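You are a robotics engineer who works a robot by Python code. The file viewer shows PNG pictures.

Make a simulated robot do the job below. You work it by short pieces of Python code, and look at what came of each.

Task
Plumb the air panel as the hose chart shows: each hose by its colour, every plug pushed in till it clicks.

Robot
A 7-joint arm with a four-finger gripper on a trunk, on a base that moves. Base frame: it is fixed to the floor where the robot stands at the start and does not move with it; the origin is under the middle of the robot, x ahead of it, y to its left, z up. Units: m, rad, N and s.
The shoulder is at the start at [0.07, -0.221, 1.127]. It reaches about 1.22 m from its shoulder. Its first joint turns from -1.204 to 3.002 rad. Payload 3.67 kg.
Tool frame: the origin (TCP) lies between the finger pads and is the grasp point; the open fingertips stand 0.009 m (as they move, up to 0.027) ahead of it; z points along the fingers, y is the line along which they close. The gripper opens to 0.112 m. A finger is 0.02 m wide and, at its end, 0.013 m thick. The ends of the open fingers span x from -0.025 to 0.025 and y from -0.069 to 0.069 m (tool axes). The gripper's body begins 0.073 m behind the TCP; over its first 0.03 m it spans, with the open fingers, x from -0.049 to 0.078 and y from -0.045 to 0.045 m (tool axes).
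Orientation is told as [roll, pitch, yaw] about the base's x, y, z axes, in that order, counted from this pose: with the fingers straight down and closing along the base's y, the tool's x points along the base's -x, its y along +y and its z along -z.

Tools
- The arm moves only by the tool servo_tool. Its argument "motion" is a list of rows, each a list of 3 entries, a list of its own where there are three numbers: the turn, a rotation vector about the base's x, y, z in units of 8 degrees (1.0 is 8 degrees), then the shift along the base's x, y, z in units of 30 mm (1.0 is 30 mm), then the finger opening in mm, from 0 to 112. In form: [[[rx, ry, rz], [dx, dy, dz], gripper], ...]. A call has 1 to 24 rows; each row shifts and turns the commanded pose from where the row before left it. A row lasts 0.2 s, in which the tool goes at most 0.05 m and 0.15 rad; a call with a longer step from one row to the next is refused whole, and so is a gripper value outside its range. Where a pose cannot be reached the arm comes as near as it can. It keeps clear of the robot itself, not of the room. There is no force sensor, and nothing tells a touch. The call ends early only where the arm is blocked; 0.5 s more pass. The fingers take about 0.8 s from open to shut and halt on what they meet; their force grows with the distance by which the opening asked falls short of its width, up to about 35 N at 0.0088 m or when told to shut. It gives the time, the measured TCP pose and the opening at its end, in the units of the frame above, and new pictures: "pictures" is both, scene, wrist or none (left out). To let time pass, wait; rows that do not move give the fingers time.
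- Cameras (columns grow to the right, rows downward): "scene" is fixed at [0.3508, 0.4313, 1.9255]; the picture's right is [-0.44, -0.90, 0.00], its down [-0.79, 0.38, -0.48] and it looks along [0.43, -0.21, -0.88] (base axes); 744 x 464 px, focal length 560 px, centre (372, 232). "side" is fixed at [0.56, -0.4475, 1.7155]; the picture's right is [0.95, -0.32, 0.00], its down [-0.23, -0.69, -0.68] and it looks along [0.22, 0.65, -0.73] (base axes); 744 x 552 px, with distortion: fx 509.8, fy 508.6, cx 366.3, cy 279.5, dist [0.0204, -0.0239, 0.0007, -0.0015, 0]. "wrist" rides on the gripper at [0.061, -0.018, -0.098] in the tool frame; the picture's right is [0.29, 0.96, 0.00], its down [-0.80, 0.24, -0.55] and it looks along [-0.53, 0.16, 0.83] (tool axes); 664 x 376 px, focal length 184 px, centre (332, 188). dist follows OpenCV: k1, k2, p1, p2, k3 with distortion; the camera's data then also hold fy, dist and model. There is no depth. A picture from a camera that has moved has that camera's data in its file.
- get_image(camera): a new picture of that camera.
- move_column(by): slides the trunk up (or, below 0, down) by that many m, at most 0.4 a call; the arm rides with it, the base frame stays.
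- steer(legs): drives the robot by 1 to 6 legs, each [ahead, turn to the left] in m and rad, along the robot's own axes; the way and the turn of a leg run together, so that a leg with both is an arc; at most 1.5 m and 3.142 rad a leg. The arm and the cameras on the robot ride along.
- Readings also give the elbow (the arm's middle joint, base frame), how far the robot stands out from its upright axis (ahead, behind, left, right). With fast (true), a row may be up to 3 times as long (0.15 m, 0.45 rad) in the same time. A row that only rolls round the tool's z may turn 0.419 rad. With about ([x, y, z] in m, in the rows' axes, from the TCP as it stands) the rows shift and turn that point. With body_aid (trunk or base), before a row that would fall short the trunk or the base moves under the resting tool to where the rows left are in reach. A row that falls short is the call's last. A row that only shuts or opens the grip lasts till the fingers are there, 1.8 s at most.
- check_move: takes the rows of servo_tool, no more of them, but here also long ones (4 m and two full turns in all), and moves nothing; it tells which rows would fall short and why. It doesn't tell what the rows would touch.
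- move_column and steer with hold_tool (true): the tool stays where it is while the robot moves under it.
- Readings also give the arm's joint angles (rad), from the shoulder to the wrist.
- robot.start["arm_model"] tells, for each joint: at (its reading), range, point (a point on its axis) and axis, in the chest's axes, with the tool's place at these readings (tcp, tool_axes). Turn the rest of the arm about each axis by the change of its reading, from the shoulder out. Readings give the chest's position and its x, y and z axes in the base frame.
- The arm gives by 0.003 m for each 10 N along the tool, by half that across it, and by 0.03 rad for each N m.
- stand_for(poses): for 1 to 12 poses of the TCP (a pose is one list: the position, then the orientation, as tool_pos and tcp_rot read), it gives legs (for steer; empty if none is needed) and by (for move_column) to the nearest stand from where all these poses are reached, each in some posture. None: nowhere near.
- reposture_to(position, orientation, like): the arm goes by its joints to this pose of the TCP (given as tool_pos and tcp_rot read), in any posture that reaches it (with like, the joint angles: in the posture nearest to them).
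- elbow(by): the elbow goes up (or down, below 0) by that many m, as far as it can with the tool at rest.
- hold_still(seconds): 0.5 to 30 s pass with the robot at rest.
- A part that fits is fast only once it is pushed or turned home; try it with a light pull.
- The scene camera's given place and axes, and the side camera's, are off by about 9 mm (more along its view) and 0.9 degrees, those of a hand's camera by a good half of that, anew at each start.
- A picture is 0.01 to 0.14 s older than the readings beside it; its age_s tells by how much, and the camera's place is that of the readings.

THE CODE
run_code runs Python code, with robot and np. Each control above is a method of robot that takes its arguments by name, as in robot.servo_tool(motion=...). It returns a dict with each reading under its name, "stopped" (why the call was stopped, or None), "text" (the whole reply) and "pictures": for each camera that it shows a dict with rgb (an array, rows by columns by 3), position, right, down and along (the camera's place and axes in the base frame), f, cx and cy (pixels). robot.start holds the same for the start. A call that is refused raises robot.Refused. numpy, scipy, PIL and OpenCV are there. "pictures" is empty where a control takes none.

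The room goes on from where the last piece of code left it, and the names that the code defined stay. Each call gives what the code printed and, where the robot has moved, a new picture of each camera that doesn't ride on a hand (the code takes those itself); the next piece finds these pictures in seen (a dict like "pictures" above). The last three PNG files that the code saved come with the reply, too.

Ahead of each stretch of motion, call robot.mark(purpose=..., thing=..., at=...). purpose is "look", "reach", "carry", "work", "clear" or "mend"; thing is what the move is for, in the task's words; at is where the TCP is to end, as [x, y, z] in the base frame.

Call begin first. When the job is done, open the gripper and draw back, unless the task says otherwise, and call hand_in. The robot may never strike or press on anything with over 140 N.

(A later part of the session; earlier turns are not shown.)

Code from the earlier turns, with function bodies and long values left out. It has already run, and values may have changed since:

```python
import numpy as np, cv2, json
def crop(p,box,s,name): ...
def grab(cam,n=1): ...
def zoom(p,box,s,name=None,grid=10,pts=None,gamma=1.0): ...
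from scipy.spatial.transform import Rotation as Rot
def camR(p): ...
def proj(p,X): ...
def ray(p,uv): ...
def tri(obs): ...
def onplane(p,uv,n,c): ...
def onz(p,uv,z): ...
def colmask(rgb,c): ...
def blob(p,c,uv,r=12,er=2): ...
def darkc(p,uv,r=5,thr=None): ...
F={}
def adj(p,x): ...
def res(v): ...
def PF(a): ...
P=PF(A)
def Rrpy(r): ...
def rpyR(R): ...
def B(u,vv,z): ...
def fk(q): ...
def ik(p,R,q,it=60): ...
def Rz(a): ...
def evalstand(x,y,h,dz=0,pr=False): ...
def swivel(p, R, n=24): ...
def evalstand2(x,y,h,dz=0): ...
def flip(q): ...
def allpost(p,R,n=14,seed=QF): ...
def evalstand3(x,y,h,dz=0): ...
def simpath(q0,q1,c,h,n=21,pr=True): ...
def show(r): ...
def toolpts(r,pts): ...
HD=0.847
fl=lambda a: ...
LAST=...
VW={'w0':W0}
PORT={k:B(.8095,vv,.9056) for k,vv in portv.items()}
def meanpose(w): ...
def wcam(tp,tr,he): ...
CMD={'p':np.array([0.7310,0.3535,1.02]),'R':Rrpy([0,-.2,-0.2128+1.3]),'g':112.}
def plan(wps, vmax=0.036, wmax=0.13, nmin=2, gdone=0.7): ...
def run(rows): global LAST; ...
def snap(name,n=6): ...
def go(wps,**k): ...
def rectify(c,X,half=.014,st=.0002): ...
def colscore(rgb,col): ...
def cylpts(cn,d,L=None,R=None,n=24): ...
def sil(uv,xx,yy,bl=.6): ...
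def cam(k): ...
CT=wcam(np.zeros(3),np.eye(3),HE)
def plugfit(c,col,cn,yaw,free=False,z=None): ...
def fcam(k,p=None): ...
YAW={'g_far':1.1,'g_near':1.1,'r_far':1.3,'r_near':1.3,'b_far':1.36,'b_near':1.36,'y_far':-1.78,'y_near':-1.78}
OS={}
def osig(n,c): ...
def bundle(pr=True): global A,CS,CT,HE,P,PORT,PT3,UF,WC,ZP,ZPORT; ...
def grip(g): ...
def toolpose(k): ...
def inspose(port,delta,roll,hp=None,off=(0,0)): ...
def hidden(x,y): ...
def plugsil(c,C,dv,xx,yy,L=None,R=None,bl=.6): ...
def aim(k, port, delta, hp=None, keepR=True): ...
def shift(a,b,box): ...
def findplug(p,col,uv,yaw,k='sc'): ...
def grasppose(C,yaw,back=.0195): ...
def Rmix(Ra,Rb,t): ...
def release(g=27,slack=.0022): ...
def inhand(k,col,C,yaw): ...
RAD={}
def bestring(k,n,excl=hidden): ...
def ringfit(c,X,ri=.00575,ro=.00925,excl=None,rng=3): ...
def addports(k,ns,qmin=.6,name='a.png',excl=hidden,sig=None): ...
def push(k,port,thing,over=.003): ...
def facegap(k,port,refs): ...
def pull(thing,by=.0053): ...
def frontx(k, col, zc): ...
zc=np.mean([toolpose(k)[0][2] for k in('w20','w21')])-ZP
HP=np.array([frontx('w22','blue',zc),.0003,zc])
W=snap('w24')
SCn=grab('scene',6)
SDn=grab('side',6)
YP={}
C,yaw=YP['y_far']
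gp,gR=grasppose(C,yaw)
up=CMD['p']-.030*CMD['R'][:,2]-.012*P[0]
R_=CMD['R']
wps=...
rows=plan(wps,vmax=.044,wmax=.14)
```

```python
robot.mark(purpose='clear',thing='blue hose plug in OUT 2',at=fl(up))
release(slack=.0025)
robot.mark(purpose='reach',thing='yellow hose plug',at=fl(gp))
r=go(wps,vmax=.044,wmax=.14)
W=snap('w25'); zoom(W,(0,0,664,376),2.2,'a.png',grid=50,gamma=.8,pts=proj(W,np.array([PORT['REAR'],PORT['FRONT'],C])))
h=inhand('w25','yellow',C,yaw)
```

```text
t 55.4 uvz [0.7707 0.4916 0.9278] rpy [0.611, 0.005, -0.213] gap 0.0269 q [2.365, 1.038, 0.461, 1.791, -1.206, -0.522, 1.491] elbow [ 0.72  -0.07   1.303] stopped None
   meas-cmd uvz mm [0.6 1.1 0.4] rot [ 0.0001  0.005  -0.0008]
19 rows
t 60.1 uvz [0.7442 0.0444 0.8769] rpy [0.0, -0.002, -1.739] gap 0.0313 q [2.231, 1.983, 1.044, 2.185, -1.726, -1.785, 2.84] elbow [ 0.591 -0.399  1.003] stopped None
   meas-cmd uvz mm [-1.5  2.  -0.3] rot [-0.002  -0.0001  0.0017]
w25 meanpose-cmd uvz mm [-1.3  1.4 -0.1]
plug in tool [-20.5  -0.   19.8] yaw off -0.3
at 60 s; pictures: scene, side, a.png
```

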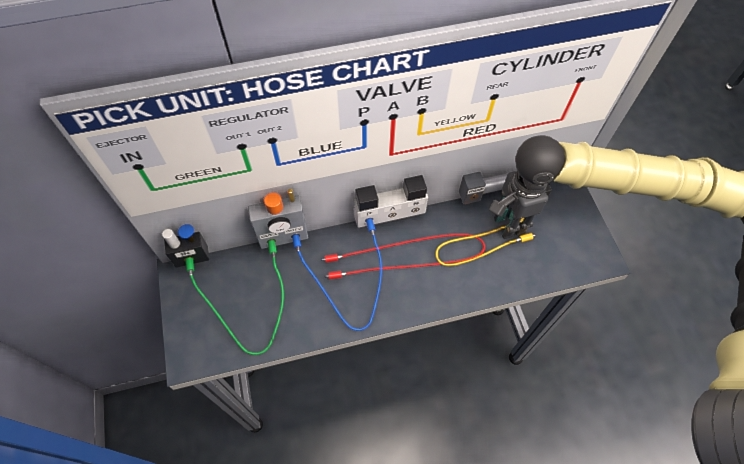

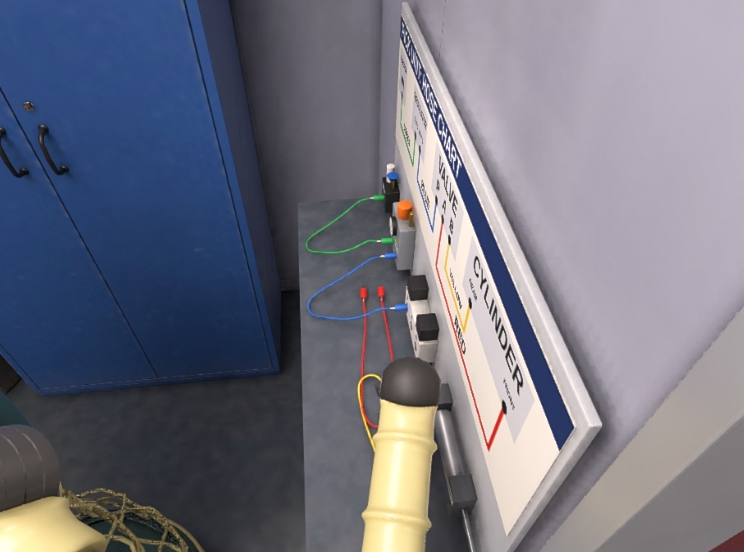

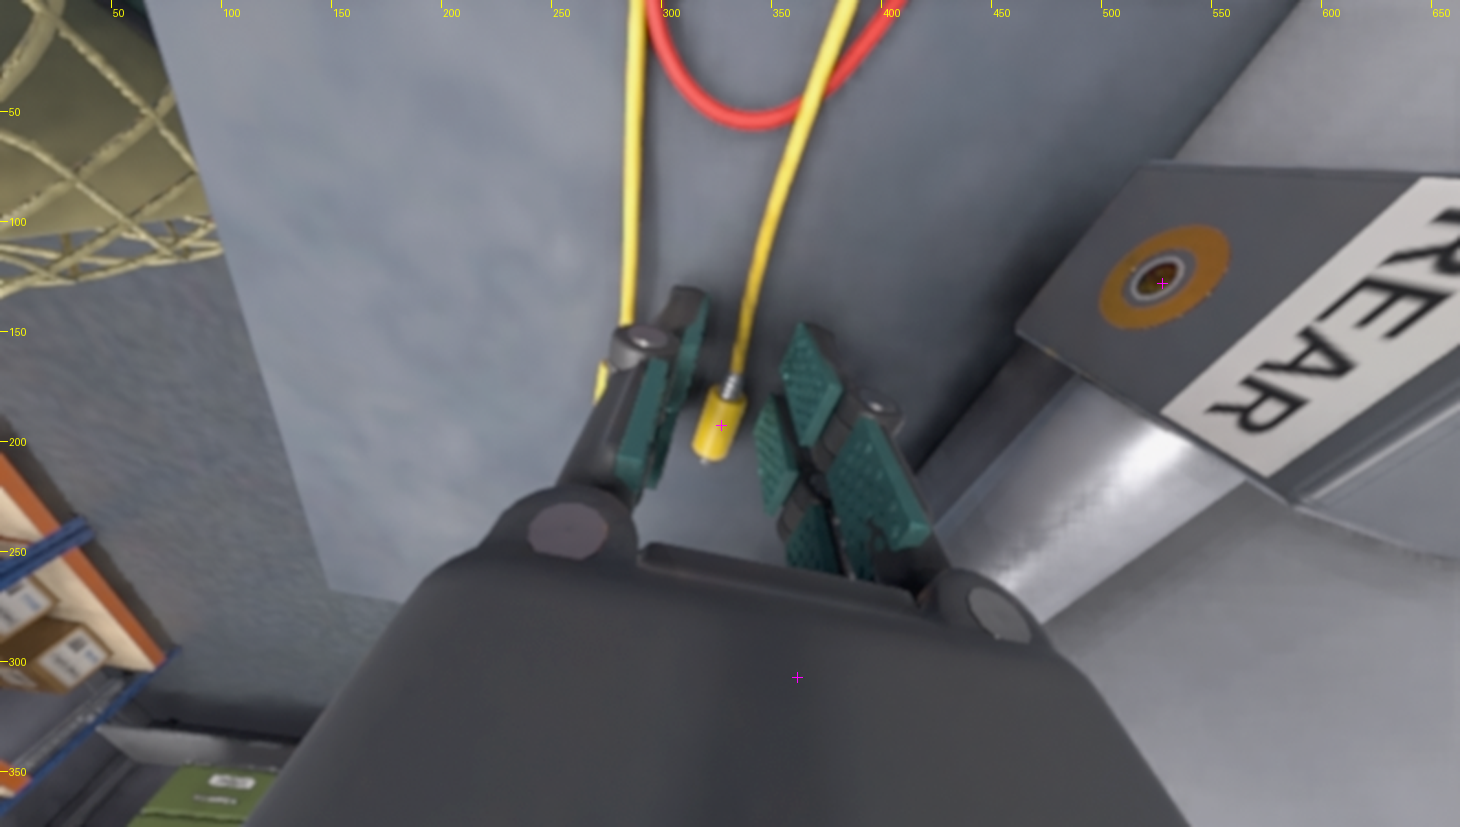

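```python
out=[]
for ri in(.0042,.0045,.0048):
    for ro in(.0097,.010,.0103,.0106):
        uv,Xn,q,im=ringfit(cam('w25'),PORT['REAR'],ri,ro,rng=1.5); out.append((round(q,4),ri,ro))
print(sorted(out)[-3:]); RAD['REAR']=RAD['FRONT']=RAD['IN']=sorted(out)[-1][1:]
addports('w25',['REAR'],excl=None); addports('w17',['REAR'],name=None); addports('w12',['IN'],name=None)
r=grip(0); W=snap('w26'); addports('w26',['REAR'],excl=None,name=None); bundle()
zc=np.mean([toolpose(k)[0][2] for k in('w25','w26')])-ZP
HP=np.array([frontx('w26','yellow',zc),0,zc]); print(HP)
def simrows(rows):
    q=np.array(LAST['joint angles']); CH=np.array(LAST['chest position']); Rc=Rz(HD); p=CMD['p'].copy();R=CMD['R'].copy(); E=[]
    for w,d_,g in rows:
        p=p+np.array(d_)*.03;R=Rot.from_rotvec(np.array(w)*np.radians(8)).as_matrix()@R
        q,e=ik(Rc.T@(p-CH),Rc.T@R,q); E.append(P@(Rc@fk(q)[2][3]+CH))
    E=np.array(E); print('elbow: lowest',E[E[:,2].argmin()],'farthest',E[E[:,0].argmax()],'end',E[-1],q)
p1,R1=inspose('B',.022,0); R_=CMD['R']
wps=[(CMD['p']+B(0,.015,.04),Rmix(R_,R1,.1),0),(B(.738,.15,.945),Rmix(R_,R1,.6),0),(p1+B(-.012,-.015,.003),Rmix(R_,R1,.96),0),(p1,R1,0)]
rows=plan(wps,wmax=.14); simrows(rows); print(robot.check_move(motion=rows)['text'])
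```

```text
[(np.float64(0.8731), 0.0045, 0.0097), (np.float64(0.8804), 0.0048, 0.01), (np.float64(0.8932), 0.0048, 0.0097)]
w25 REAR [525.6763 126.378 ] [-0.   0.5 -1.4] 0.89
w17 REAR [ 24.1392 151.4654] [-0.   0.  -0.1] 0.88
w12 IN [315.4841 222.1049] [0.  0.3 0. ] 0.93
t 61.3 uvz [0.7457 0.0438 0.8775] rpy [0.0, 0.0, -1.744] gap 0.0135 q [2.229, 1.983, 1.044, 2.183, -1.724, -1.784, 2.845] elbow [ 0.591 -0.399  1.003] stopped None
   meas-cmd uvz mm [-0.   1.4  0.3] rot [-0.      0.     -0.0033]
w26 meanpose-cmd uvz mm [ 0.2  1.2 -0.4]
w26 REAR [526.6519 124.5342] [ 0.   0.5 -0.2] 0.9
cost 35.1 250 he [ 0.0072  0.0088 -0.0046  0.0045 -0.0029 -0.0111] +- [0.0011 0.0016 0.0012 0.0003 0.0003 0.0005]
zp,a,panel,face,zport,padz,pady [ 0.8573 -0.2129  0.8357  0.8017  0.9102  0.0089  0.0569] +- [0.0006 0.0012 0.0011 0.0005 0.0004 0.0007 0.0003]
port-plug z 0.053 +- 0.0005
pIN [0.8017 0.7168 0.9102] +- [0.5 0.6 0.5] {}
pO1 [0.8016 0.5517 0.9103] +- [0.3 0.3 0.4] {}
pO2 [0.8017 0.5018 0.9102] +- [0.3 0.3 0.4] {}
pP [0.8017 0.3467 0.9102] +- [0.3 0.3 0.5] {}
pA [0.8017 0.2968 0.9103] +- [0.3 0.3 0.5] {}
pB [0.8016 0.2469 0.9103] +- [0.3 0.3 0.5] {}
pREAR [0.8016 0.1166 0.9102] +- [0.4 0.4 0.5] {}
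pFRONT [ 0.8017 -0.0436  0.9103] +- [0.6 1.1 0.5] {}
[-0.0203  0.      0.0198]
elbow: lowest [ 0.5999 -0.3975  1.0159] farthest [ 0.7146 -0.2334  1.1547] end [ 0.7146 -0.2334  1.1547] [ 2.2033  1.4748  0.9552  2.014  -1.5136 -1.5597  1.581 ]
every row is in reach
at 61 s; pictures: scene, side, a.png
```

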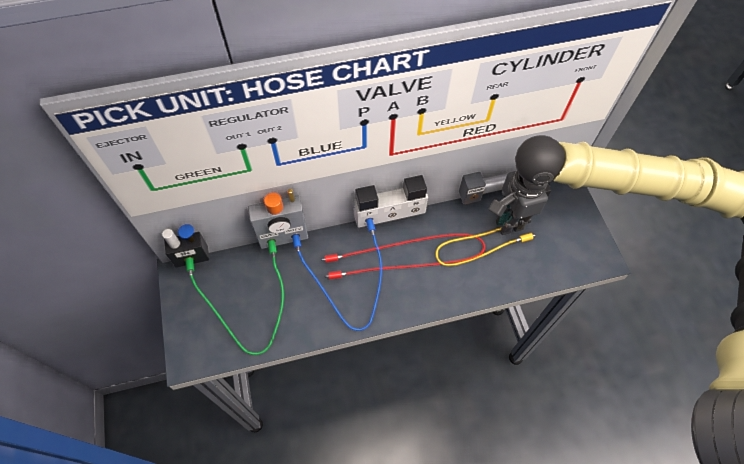

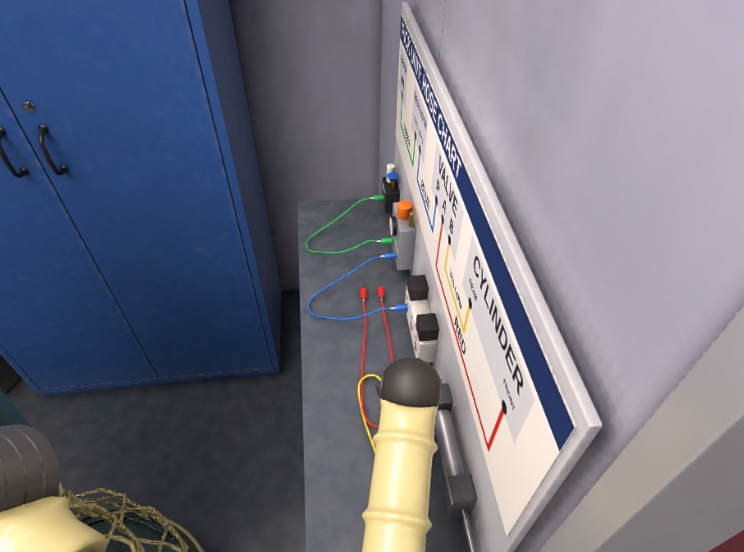

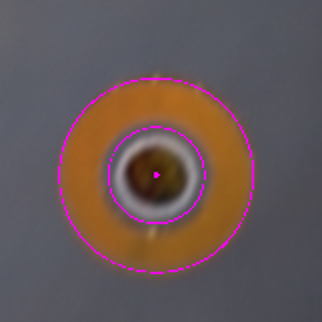

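```python
robot.mark(purpose='carry',thing='yellow hose plug to valve B',at=fl(inspose('B',0,0)[0]))
r=go(wps,wmax=.14)
W=snap('w27'); zoom(W,(0,0,664,376),2.2,'a.png',grid=50,gamma=.7,pts=proj(W,np.array(list(PORT.values()))))
zoom(W,(290,170,350,255),11,'b.png',grid=5,gamma=.6,pts=proj(CT,np.array([HP+[-.013-.022,0,0],HP+[-.0215,0,0]])))
addports('w27',['B','REAR'],name='c.png',sig=.3)
```

```text
13 rows
t 64.5 uvz [0.7474 0.2489 0.9316] rpy [0.003, -0.002, -0.211] gap 0.0135 q [2.194, 1.477, 0.967, 2.016, -1.517, -1.56, 1.58] elbow [ 0.714 -0.233  1.154] stopped None
   meas-cmd uvz mm [1.  2.  1.4] rot [ 0.003  -0.002   0.0019]
w27 meanpose-cmd uvz mm [1.2 0.7 1.1]
w27 B [315.2834 219.5889] [ 0.  -0.2  0.8] 0.95
w27 REAR [165.7814 185.8359] [0.  1.4 1. ] 0.95
at 64 s; pictures: scene, side, a.png, b.png, c.png
```

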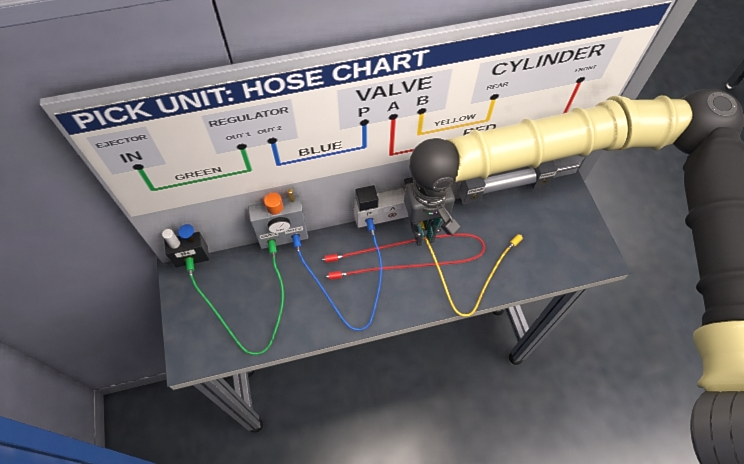

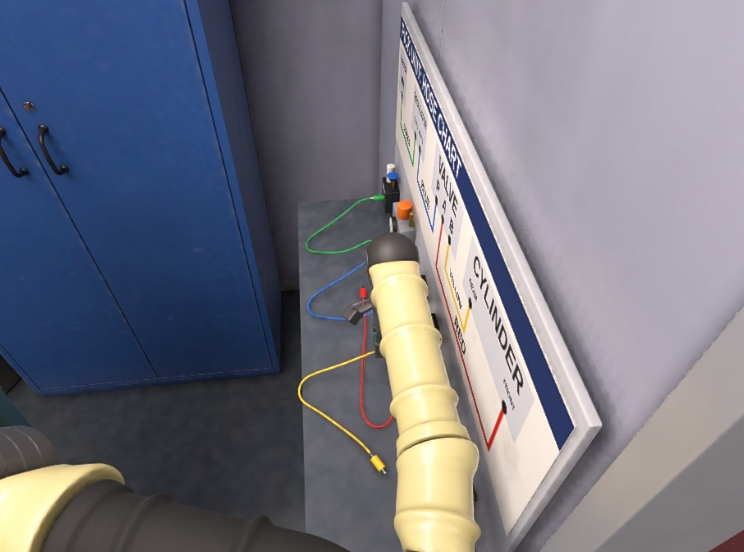

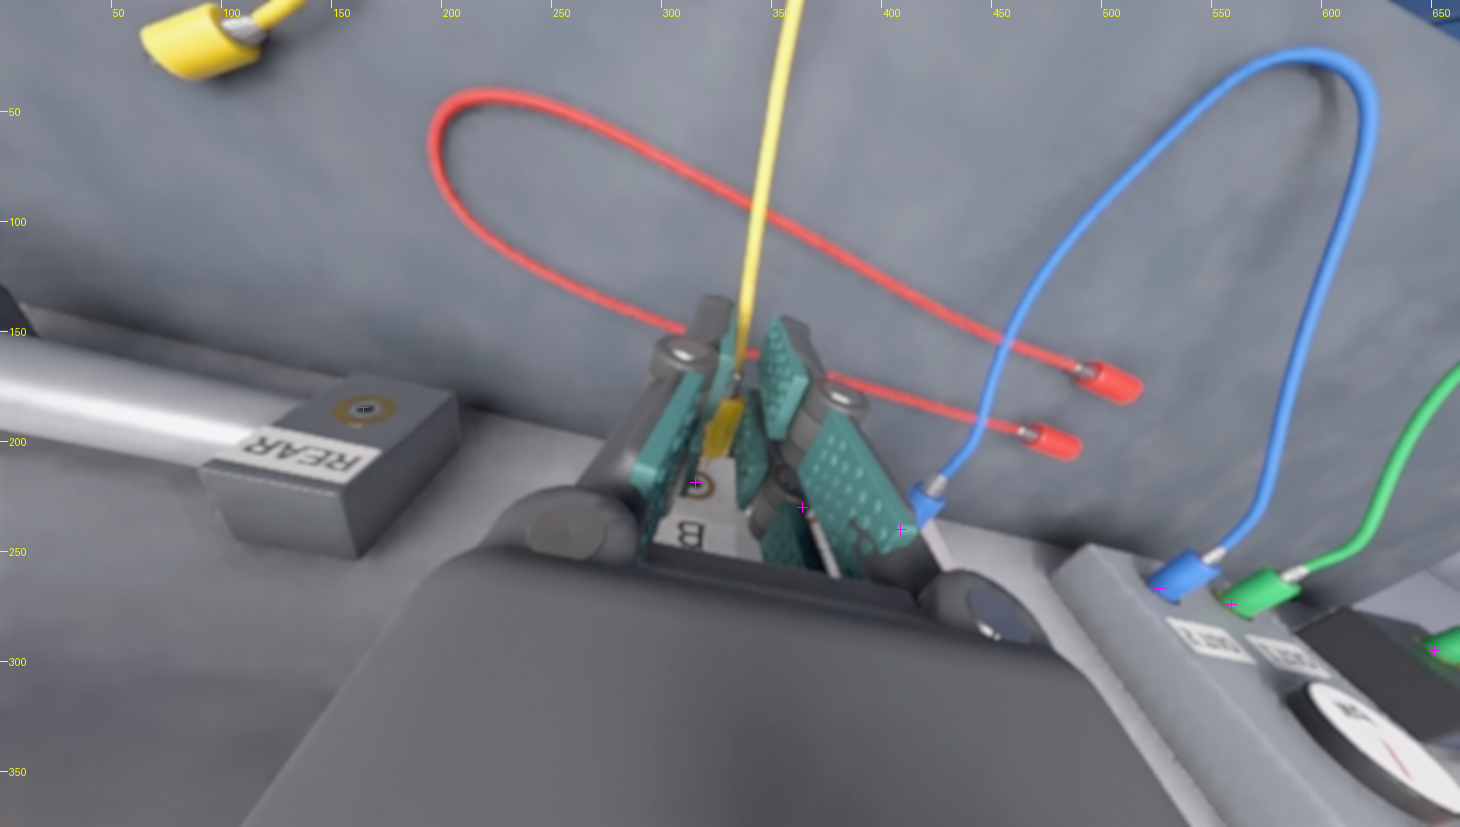

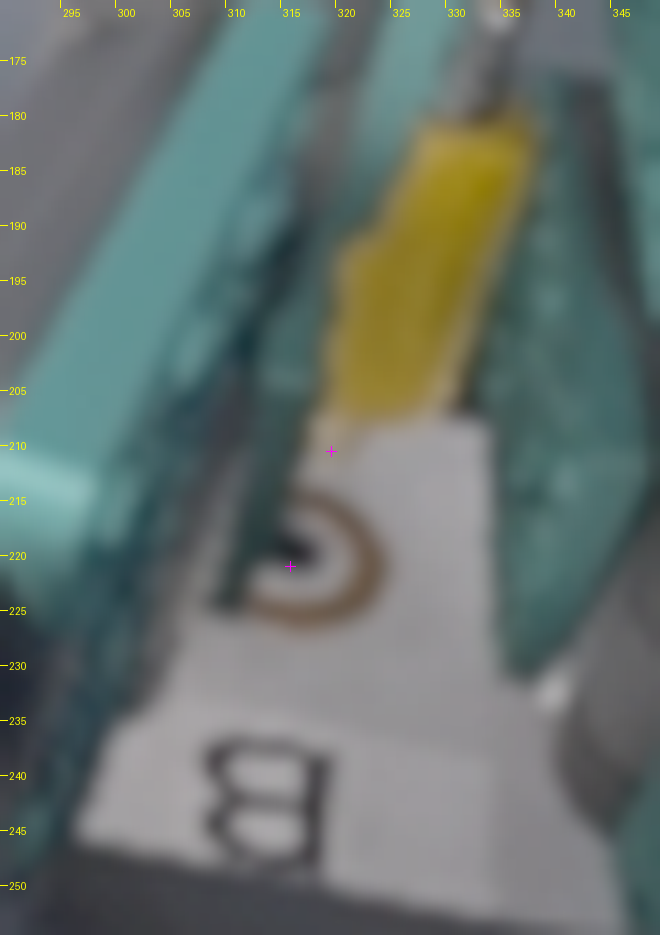

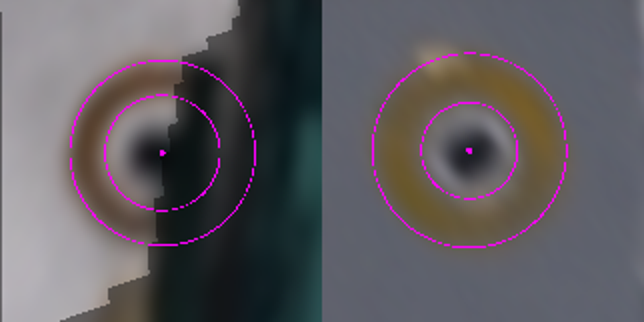

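```python
F['pB']['w27']+=[.3,.05]; F['pP']['w17']+=[.3,.05]
bundle(False)
zc=np.mean([toolpose(k)[0][2] for k in('w25','w26')])-ZP
HP=np.array([frontx('w27','yellow',zc),0,zc]); print(HP)
r=push('w27','B','yellow hose plug into valve B')
W=snap('w28'); facegap('w28','B',['REAR']); print('plug x',frontx('w28','yellow',zc))
zoom(W,(290,170,350,255),11,'b.png',grid=5,gamma=.6,pts=proj(CT,np.array([HP+[-.013,0,0]])))
```

```text
[-0.0195  0.      0.0199]
need [10.7 -0.5 -1. ]
t 65.9 uvz [0.7687 0.2467 0.9294] rpy [0.0, 0.006, -0.209] gap 0.0135 q [2.192, 1.473, 0.958, 1.963, -1.511, -1.555, 1.527] elbow [ 0.715 -0.232  1.152] stopped None
   meas-cmd uvz mm [-3.   0.6  0.2] rot [-0.      0.006   0.0039]
w28 meanpose-cmd uvz mm [-1.9  0.1  0.5]
w28 port - plug front (mm) [-0.18  0.37  0.76] pose-cmd [-2.05 -0.02  0.48]
plug x -0.020499999999999956
at 66 s; pictures: scene, side, b.png
```

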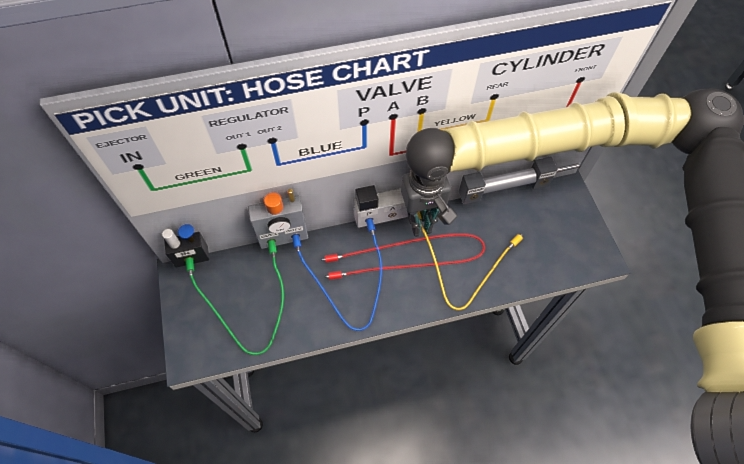

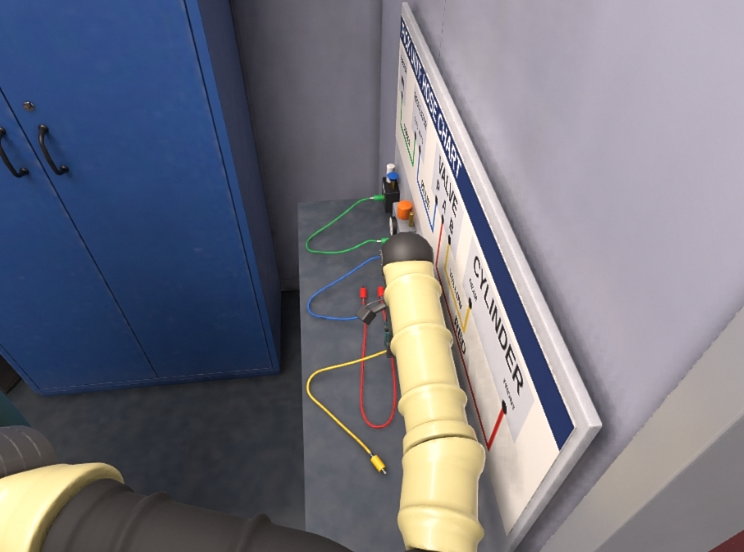

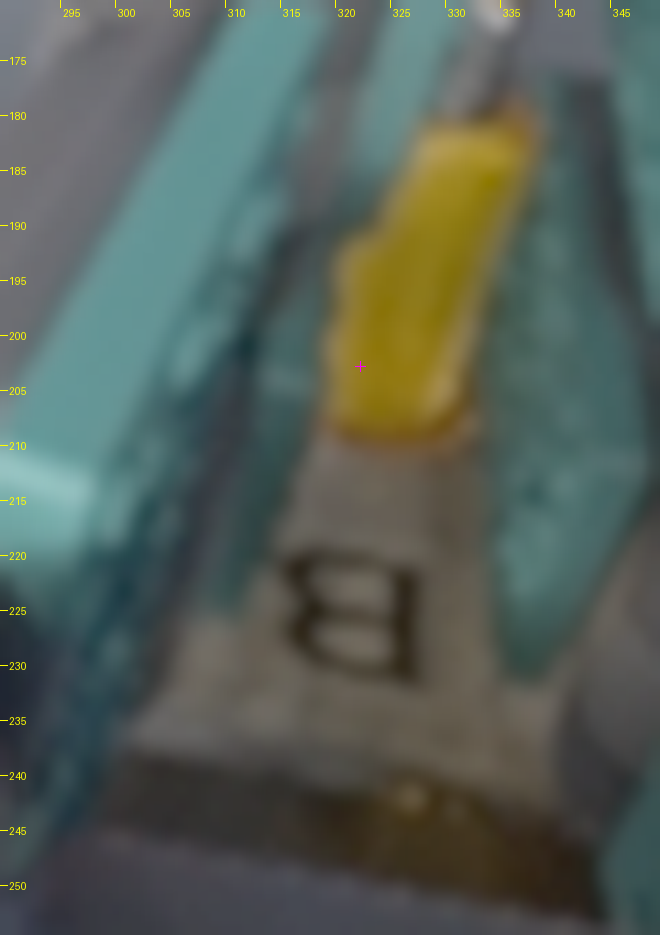

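```python
r=pull('yellow hose plug in B',.0055)
W=snap('w29'); facegap('w29','B',['REAR'])
print('label',shift(VW['w28'],VW['w29'],(314,216,331,234)),'plug',shift(VW['w28'],VW['w29'],(324,174,340,190)))
SCn=grab('scene',6); SDn=grab('side',6)
C,yaw,uv=findplug(SCn,'yellow',(516,240),-1.2); C2,yaw2,uv2=findplug(SDn,'yellow',(378,463),-1.2,'sd')
zoom(SDn,(340,420,410,490),12,'c.png',gamma=.7,pts=[uv2])
```

```text
t 66.5 uvz [0.7686 0.2467 0.9292] rpy [0.0, -0.004, -0.212] gap 0.0135 q [2.194, 1.473, 0.958, 1.969, -1.518, -1.555, 1.536] elbow [ 0.715 -0.232  1.152] stopped None
   meas-cmd uvz mm [2.4 0.7 0. ] rot [-0.     -0.004   0.0009]
w29 meanpose-cmd uvz mm [ 2.6 -0.1 -0.2]
w29 port - plug front (mm) [-0.03  0.4   0.92] pose-cmd [3.06 0.03 0.02]
label (array([-0.0715,  0.1896]), np.float64(0.9892037055891592)) plug (array([-0.2467,  0.2298]), np.float64(0.9823040587608366))
yellow at [0.7044 0.0456 0.8573] yaw -73.6
yellow at [0.7053 0.0453 0.8573] yaw -71.9
at 67 s; pictures: scene, side, c.png
```

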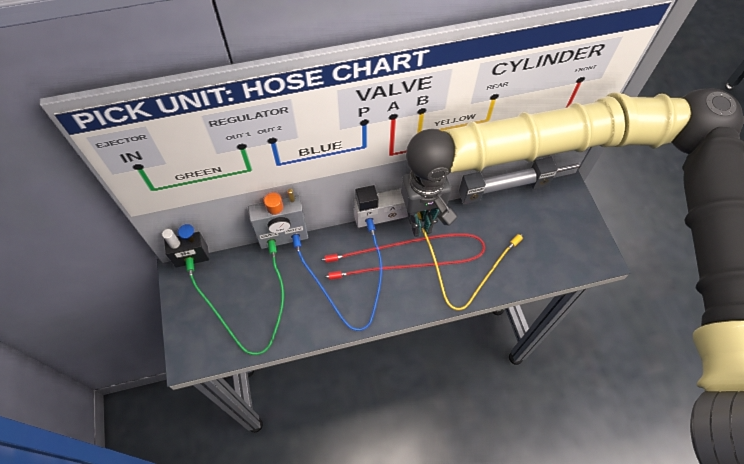

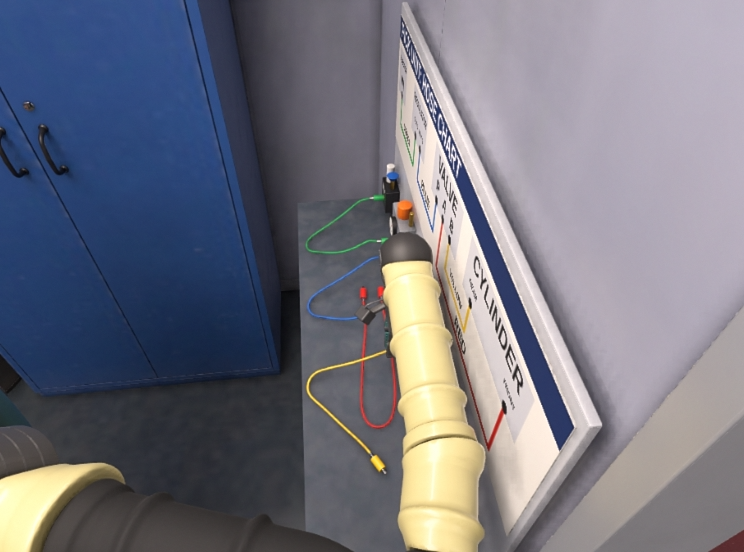

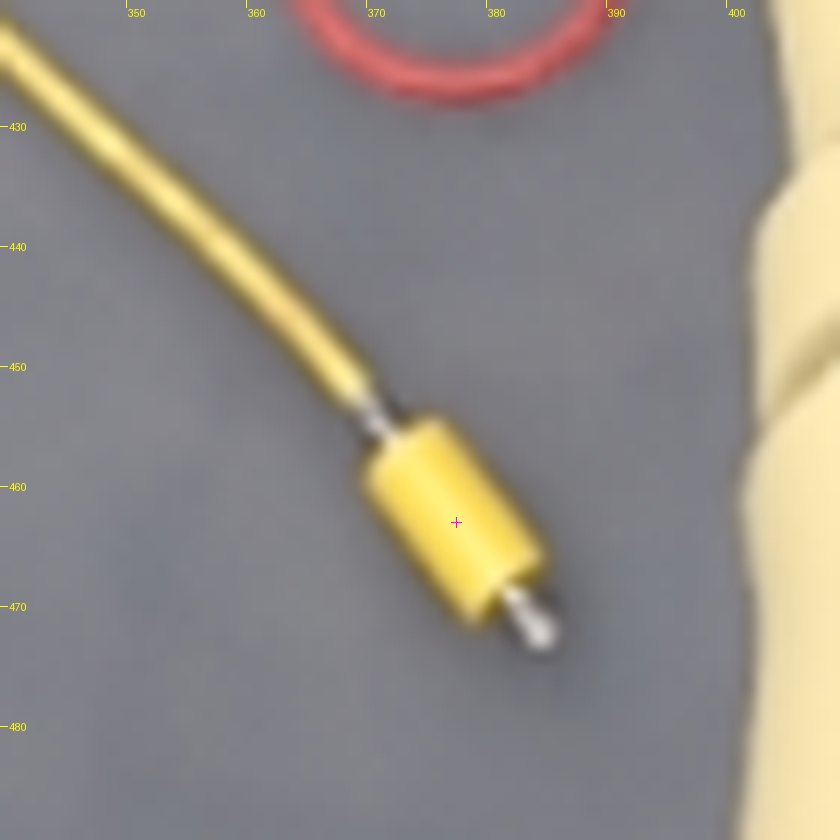

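```python
C=(C+C2)/2; yaw=(yaw+2*yaw2)/3
gp,gR=grasppose(C,yaw); gp[2]=0.8772
up=CMD['p']-.028*CMD['R'][:,2]-.010*P[0]
R_=CMD['R']
wps=[(up,R_,30),(B(.715,.14,.96),Rmix(R_,gR,.55),32),(gp+[0,0,.028],Rmix(R_,gR,.97),32),(gp,gR,32)]
simrows(plan(wps,vmax=.044,wmax=.14))
robot.mark(purpose='clear',thing='yellow hose plug in B',at=fl(up))
release(slack=.003)
robot.mark(purpose='reach',thing='other yellow hose plug',at=fl(gp))
r=go(wps,vmax=.044,wmax=.14)
W=snap('w30'); zoom(W,(0,0,664,376),2.2,'a.png',grid=50,gamma=.8,pts=proj(W,np.array([PORT['REAR'],PORT['FRONT'],C])))
h=inhand('w30','yellow',C,yaw)
```

```text
elbow: lowest [ 0.5934 -0.3973  0.9983] farthest [ 0.715  -0.2323  1.1592] end [ 0.5934 -0.3973  0.9983] [ 2.2542  1.9812  1.0031  2.2916 -1.7169 -1.7925  2.4822]
t 67.1 uvz [0.7711 0.2468 0.9274] rpy [0.0, -0.002, -0.212] gap 0.0263 q [2.194, 1.473, 0.956, 1.965, -1.518, -1.555, 1.532] elbow [ 0.714 -0.233  1.157] stopped None
   meas-cmd uvz mm [ 2.   0.6 -1.8] rot [ 0.     -0.002   0.0009]
12 rows
t 69.9 uvz [0.6952 0.0634 0.8805] rpy [0.002, 0.001, -1.27] gap 0.0316 q [2.171, 1.958, 1.061, 2.29, -1.698, -1.752, 2.494] elbow [ 0.597 -0.4    1.018] stopped None
   meas-cmd uvz mm [0.  1.  3.3] rot [ 0.0019 -0.0012 -0.0046]
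w30 meanpose-cmd uvz mm [0.8 0.9 3. ]
plug in tool [-20.2  -1.1  22.9] yaw off -0.0
at 70 s; pictures: scene, side, a.png
```

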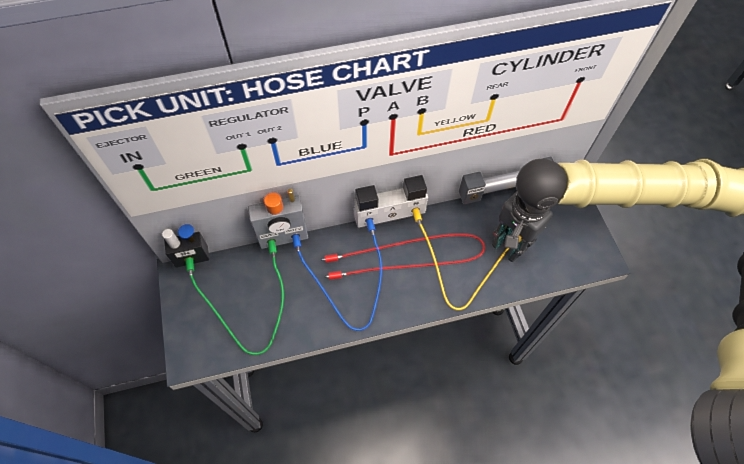

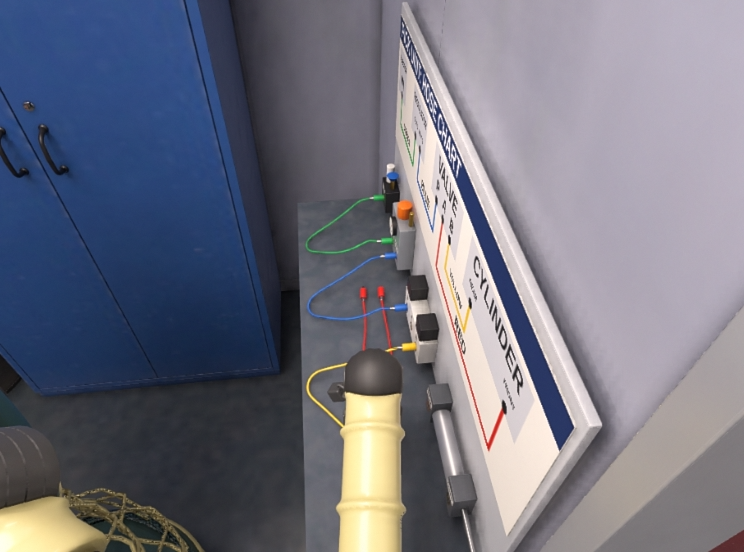

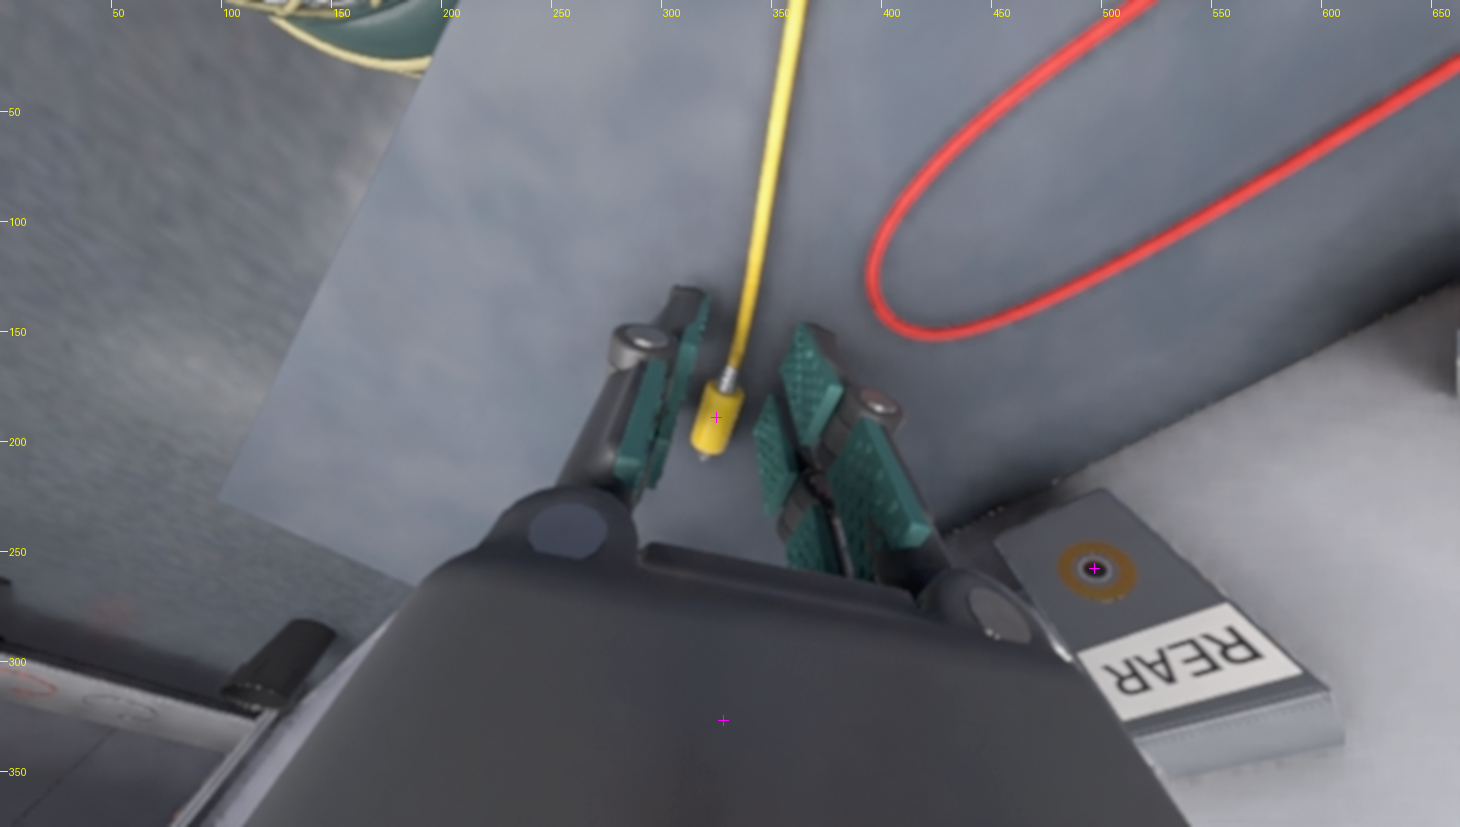

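```python
addports('w30',['REAR'],excl=None,name=None)
r=run([[[0,0,0],[0,0,-.002/.03],24.],[[0,0,0],[0,0,0],0.]])
print(r['trunk travel left (down, up)'],r['chest position'])
W=snap('w31'); addports('w31',['REAR'],excl=None,name=None); bundle(False)
print([P@toolpose(k)[0] for k in('w30','w31')],ZP)
zoom(W,(280,130,380,240),8,'b.png',gamma=.7)
```

```text
w30 REAR [497.4832 258.5159] [-0.   0.1  0.4] 0.96
t 70.6 uvz [0.6955 0.0646 0.8778] rpy [0.002, 0.001, -1.27] gap 0.014 q [2.169, 1.958, 1.058, 2.288, -1.702, -1.747, 2.492] elbow [ 0.597 -0.4    1.018] stopped None
   meas-cmd uvz mm [0.4 2.2 2.6] rot [ 0.0019 -0.0012 -0.0046]
[-0.577, 0.263] [-0.0009, -0.0008, 1.1282]
w31 meanpose-cmd uvz mm [1.2 1.  2.5]
w31 REAR [499.8534 261.4371] [-0.   0.1  0.3] 0.96
[array([0.6959, 0.0631, 0.88  ]), array([0.6963, 0.0632, 0.8776])] 0.857271061648559
at 71 s; pictures: scene, side, b.png
```

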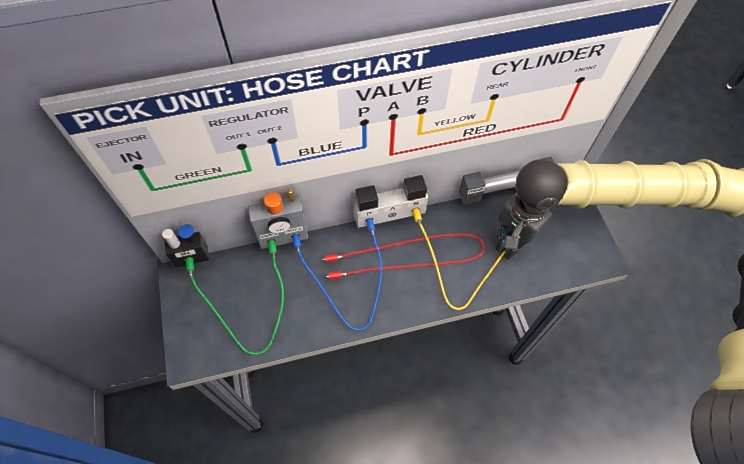

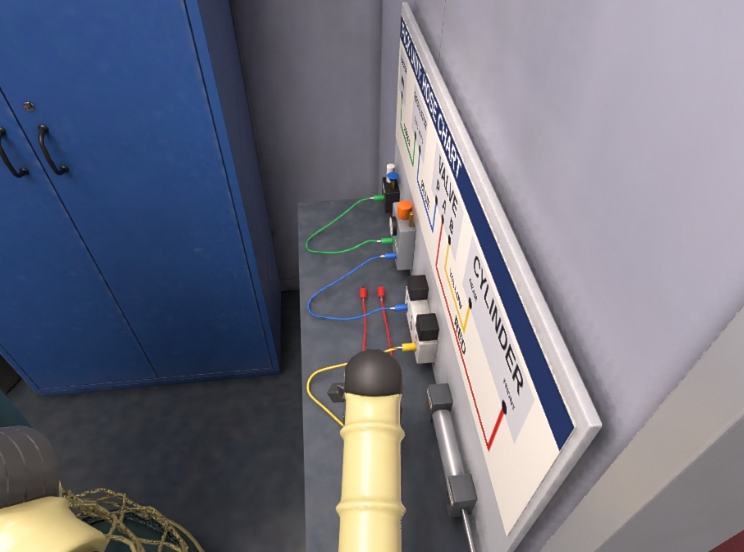

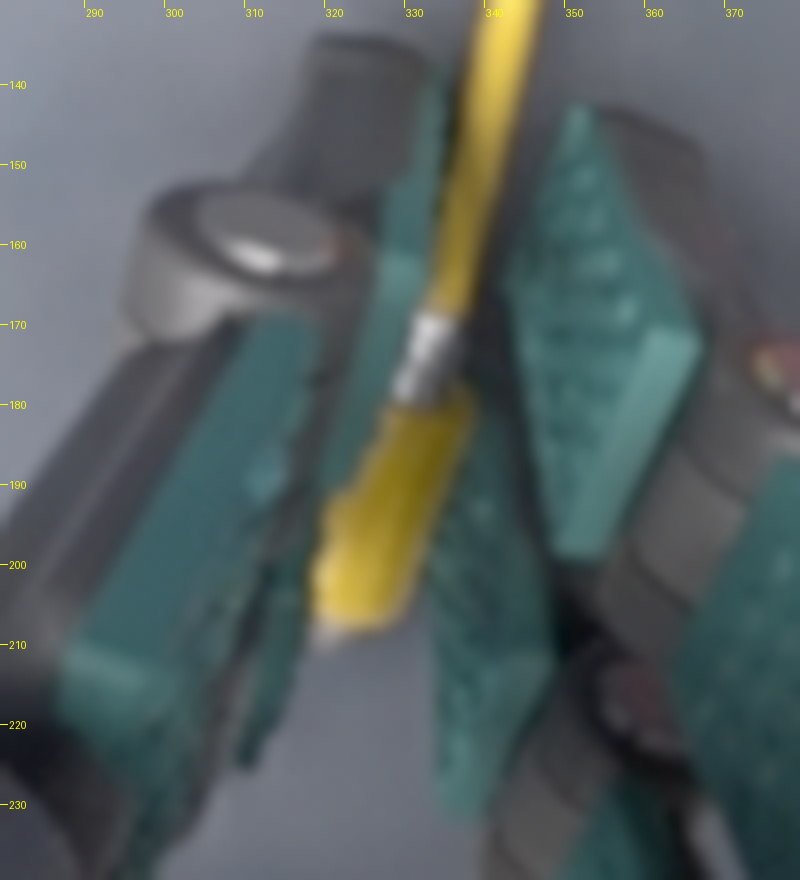

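```python
zc=toolpose('w31')[0][2]-ZP
HP=np.array([frontx('w31','yellow',zc),0,zc]); print(HP)
p1,R1=inspose('REAR',.022,0); p1=p1-B(.001,.0005,.001); R_=CMD['R']
robot.mark(purpose='carry',thing='yellow hose plug to cylinder REAR',at=fl(inspose('REAR',0,0)[0]))
r=go([(CMD['p']+B(.004,.01,.03),Rmix(R_,R1,.15),0),(p1+B(-.018,-.01,0),Rmix(R_,R1,.8),0),(p1,R1,0)],wmax=.14)
W=snap('w32'); zoom(W,(0,0,664,376),2.2,'a.png',grid=50,gamma=.7,pts=proj(W,np.array(list(PORT.values()))))
zoom(W,(290,170,350,255),11,'b.png',grid=5,gamma=.6,pts=proj(CT,np.array([HP+[-.013-.022,0,0],HP+[-.0215,0,0]])))
addports('w32',['REAR','FRONT','A'],name='c.png',sig=.3)
```

```text
[-0.0193  0.      0.0203]
9 rows
t 72.8 uvz [0.7471 0.1187 0.9295] rpy [0.001, -0.001, -0.214] gap 0.014 q [2.182, 1.784, 1.101, 2.142, -1.606, -1.745, 1.447] elbow [ 0.654 -0.347  1.071] stopped None
   meas-cmd uvz mm [ 0.6  2.6 -0. ] rot [ 0.001  -0.001  -0.0014]
w32 meanpose-cmd uvz mm [ 0.9  1.5 -0.1]
w32 REAR [315.9927 220.1978] [-0.   0.8 -0.8] 0.96
w32 FRONT [124.1123 176.8889] [ 0.   0.5 -1.1] 0.96
w32 A [474.7959 255.983 ] [-0.   1.  -0.7] 0.73
at 73 s; pictures: scene, side, a.png, b.png, c.png
```

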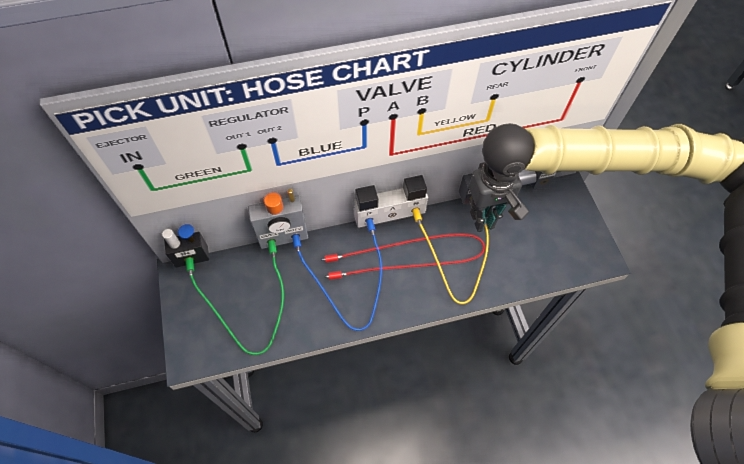

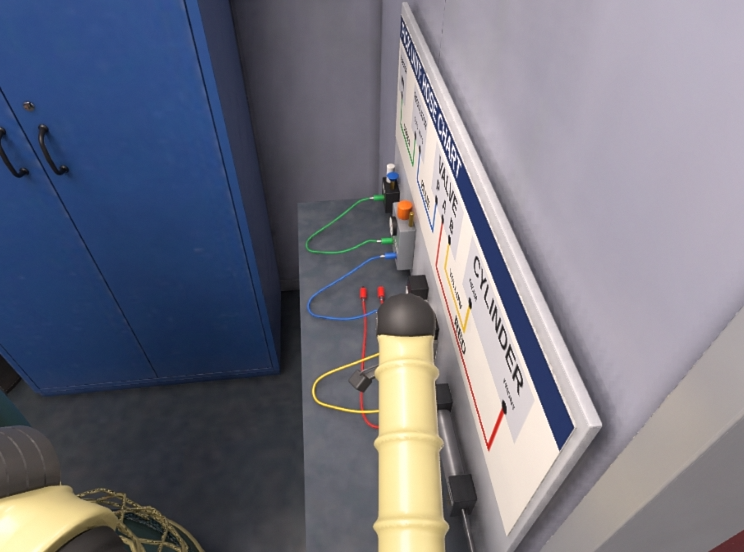

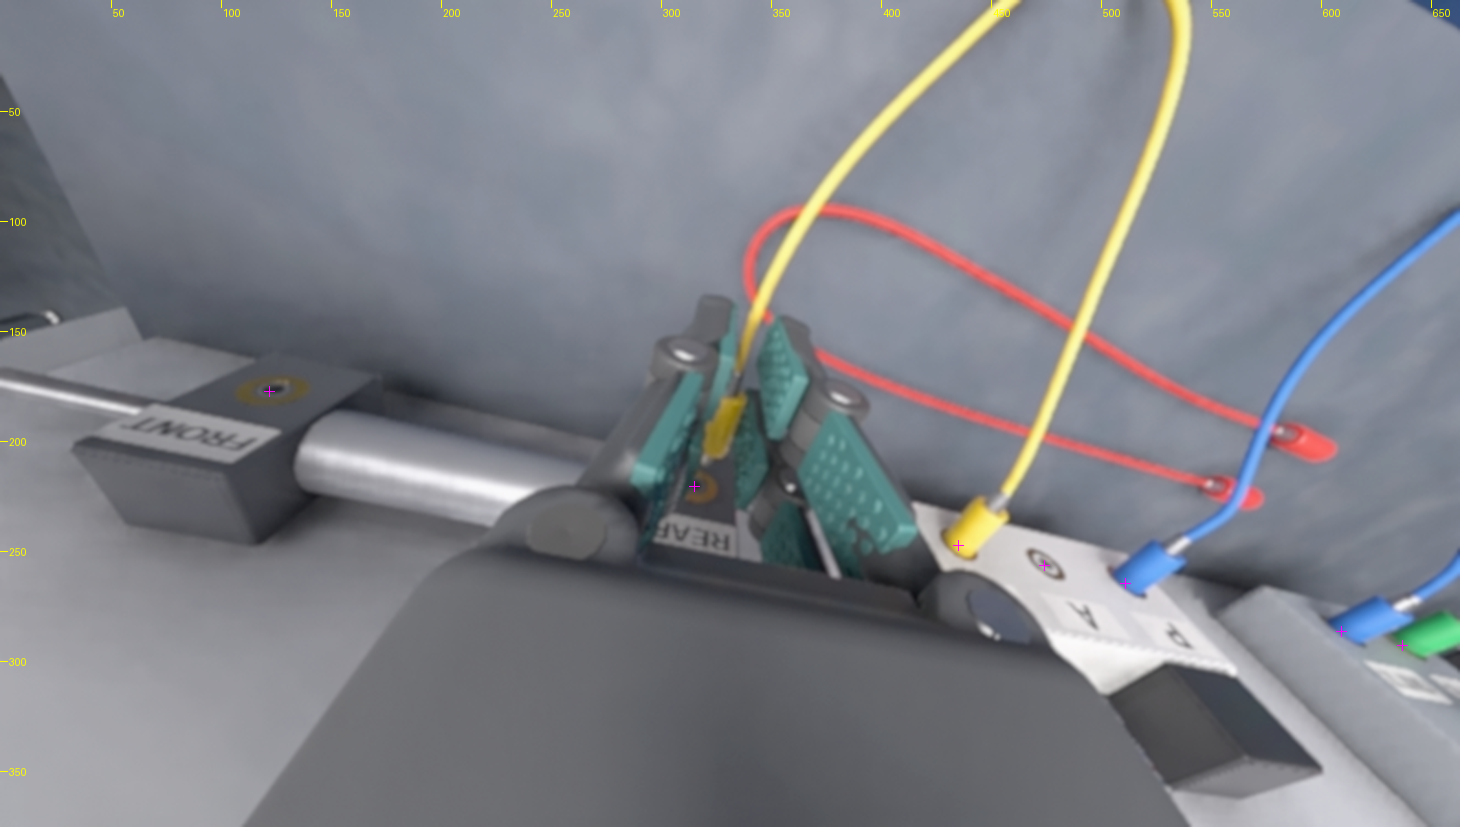

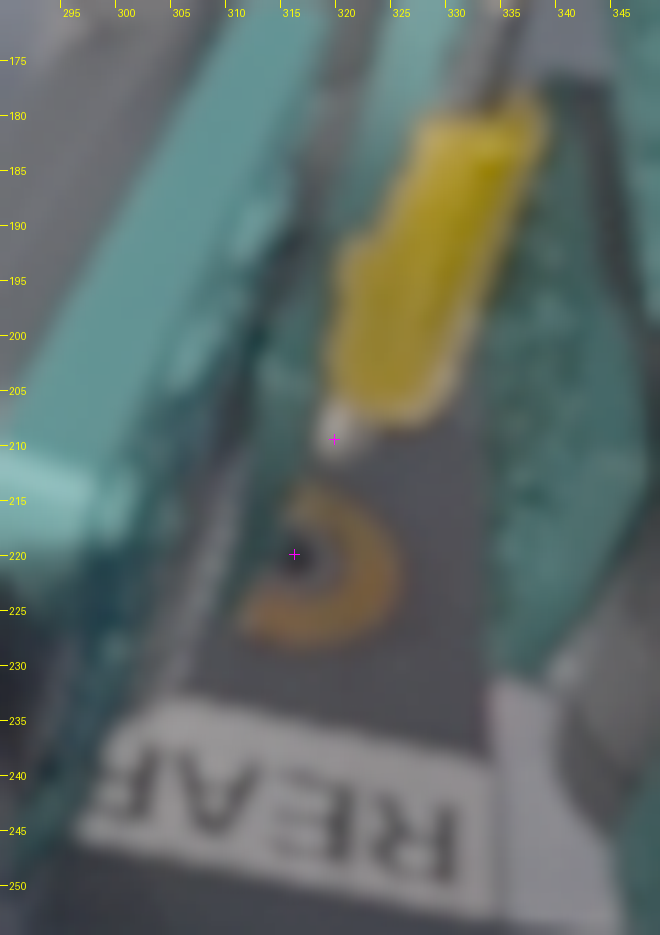

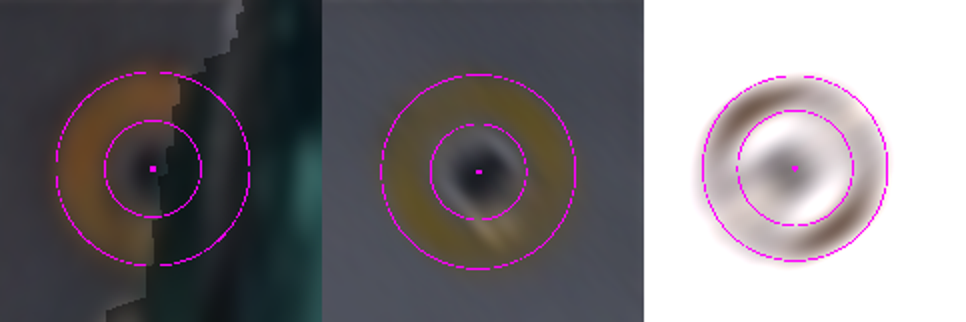

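```python
OS[('pA','w32')]=.5
bundle(False)
zc=toolpose('w31')[0][2]-ZP
HP=np.array([frontx('w32','yellow',zc),0,zc]); print(HP)
r=push('w32','REAR','yellow hose plug into cylinder REAR')
W=snap('w33'); facegap('w33','REAR',['FRONT']); print('plug x',frontx('w33','yellow',zc))
zoom(W,(290,170,350,255),11,'b.png',grid=5,gamma=.6,pts=proj(CT,np.array([HP+[-.013,0,0]])))
```

```text
[-0.0185  0.      0.0203]
need [11.  -0.4  0.7]
t 74.3 uvz [0.7685 0.1177 0.9308] rpy [-0.002, 0.006, -0.215] gap 0.014 q [2.18, 1.77, 1.1, 2.086, -1.602, -1.742, 1.401] elbow [ 0.652 -0.342  1.073] stopped None
   meas-cmd uvz mm [-3.5  1.7  0.5] rot [-0.002   0.006  -0.0024]
w33 meanpose-cmd uvz mm [-3.   1.1  1. ]
w33 port - plug front (mm) [ 1.02 -0.17 -0.51] pose-cmd [-2.78  1.2   1.  ]
plug x -0.019599999999999965
at 74 s; pictures: scene, side, b.png
```

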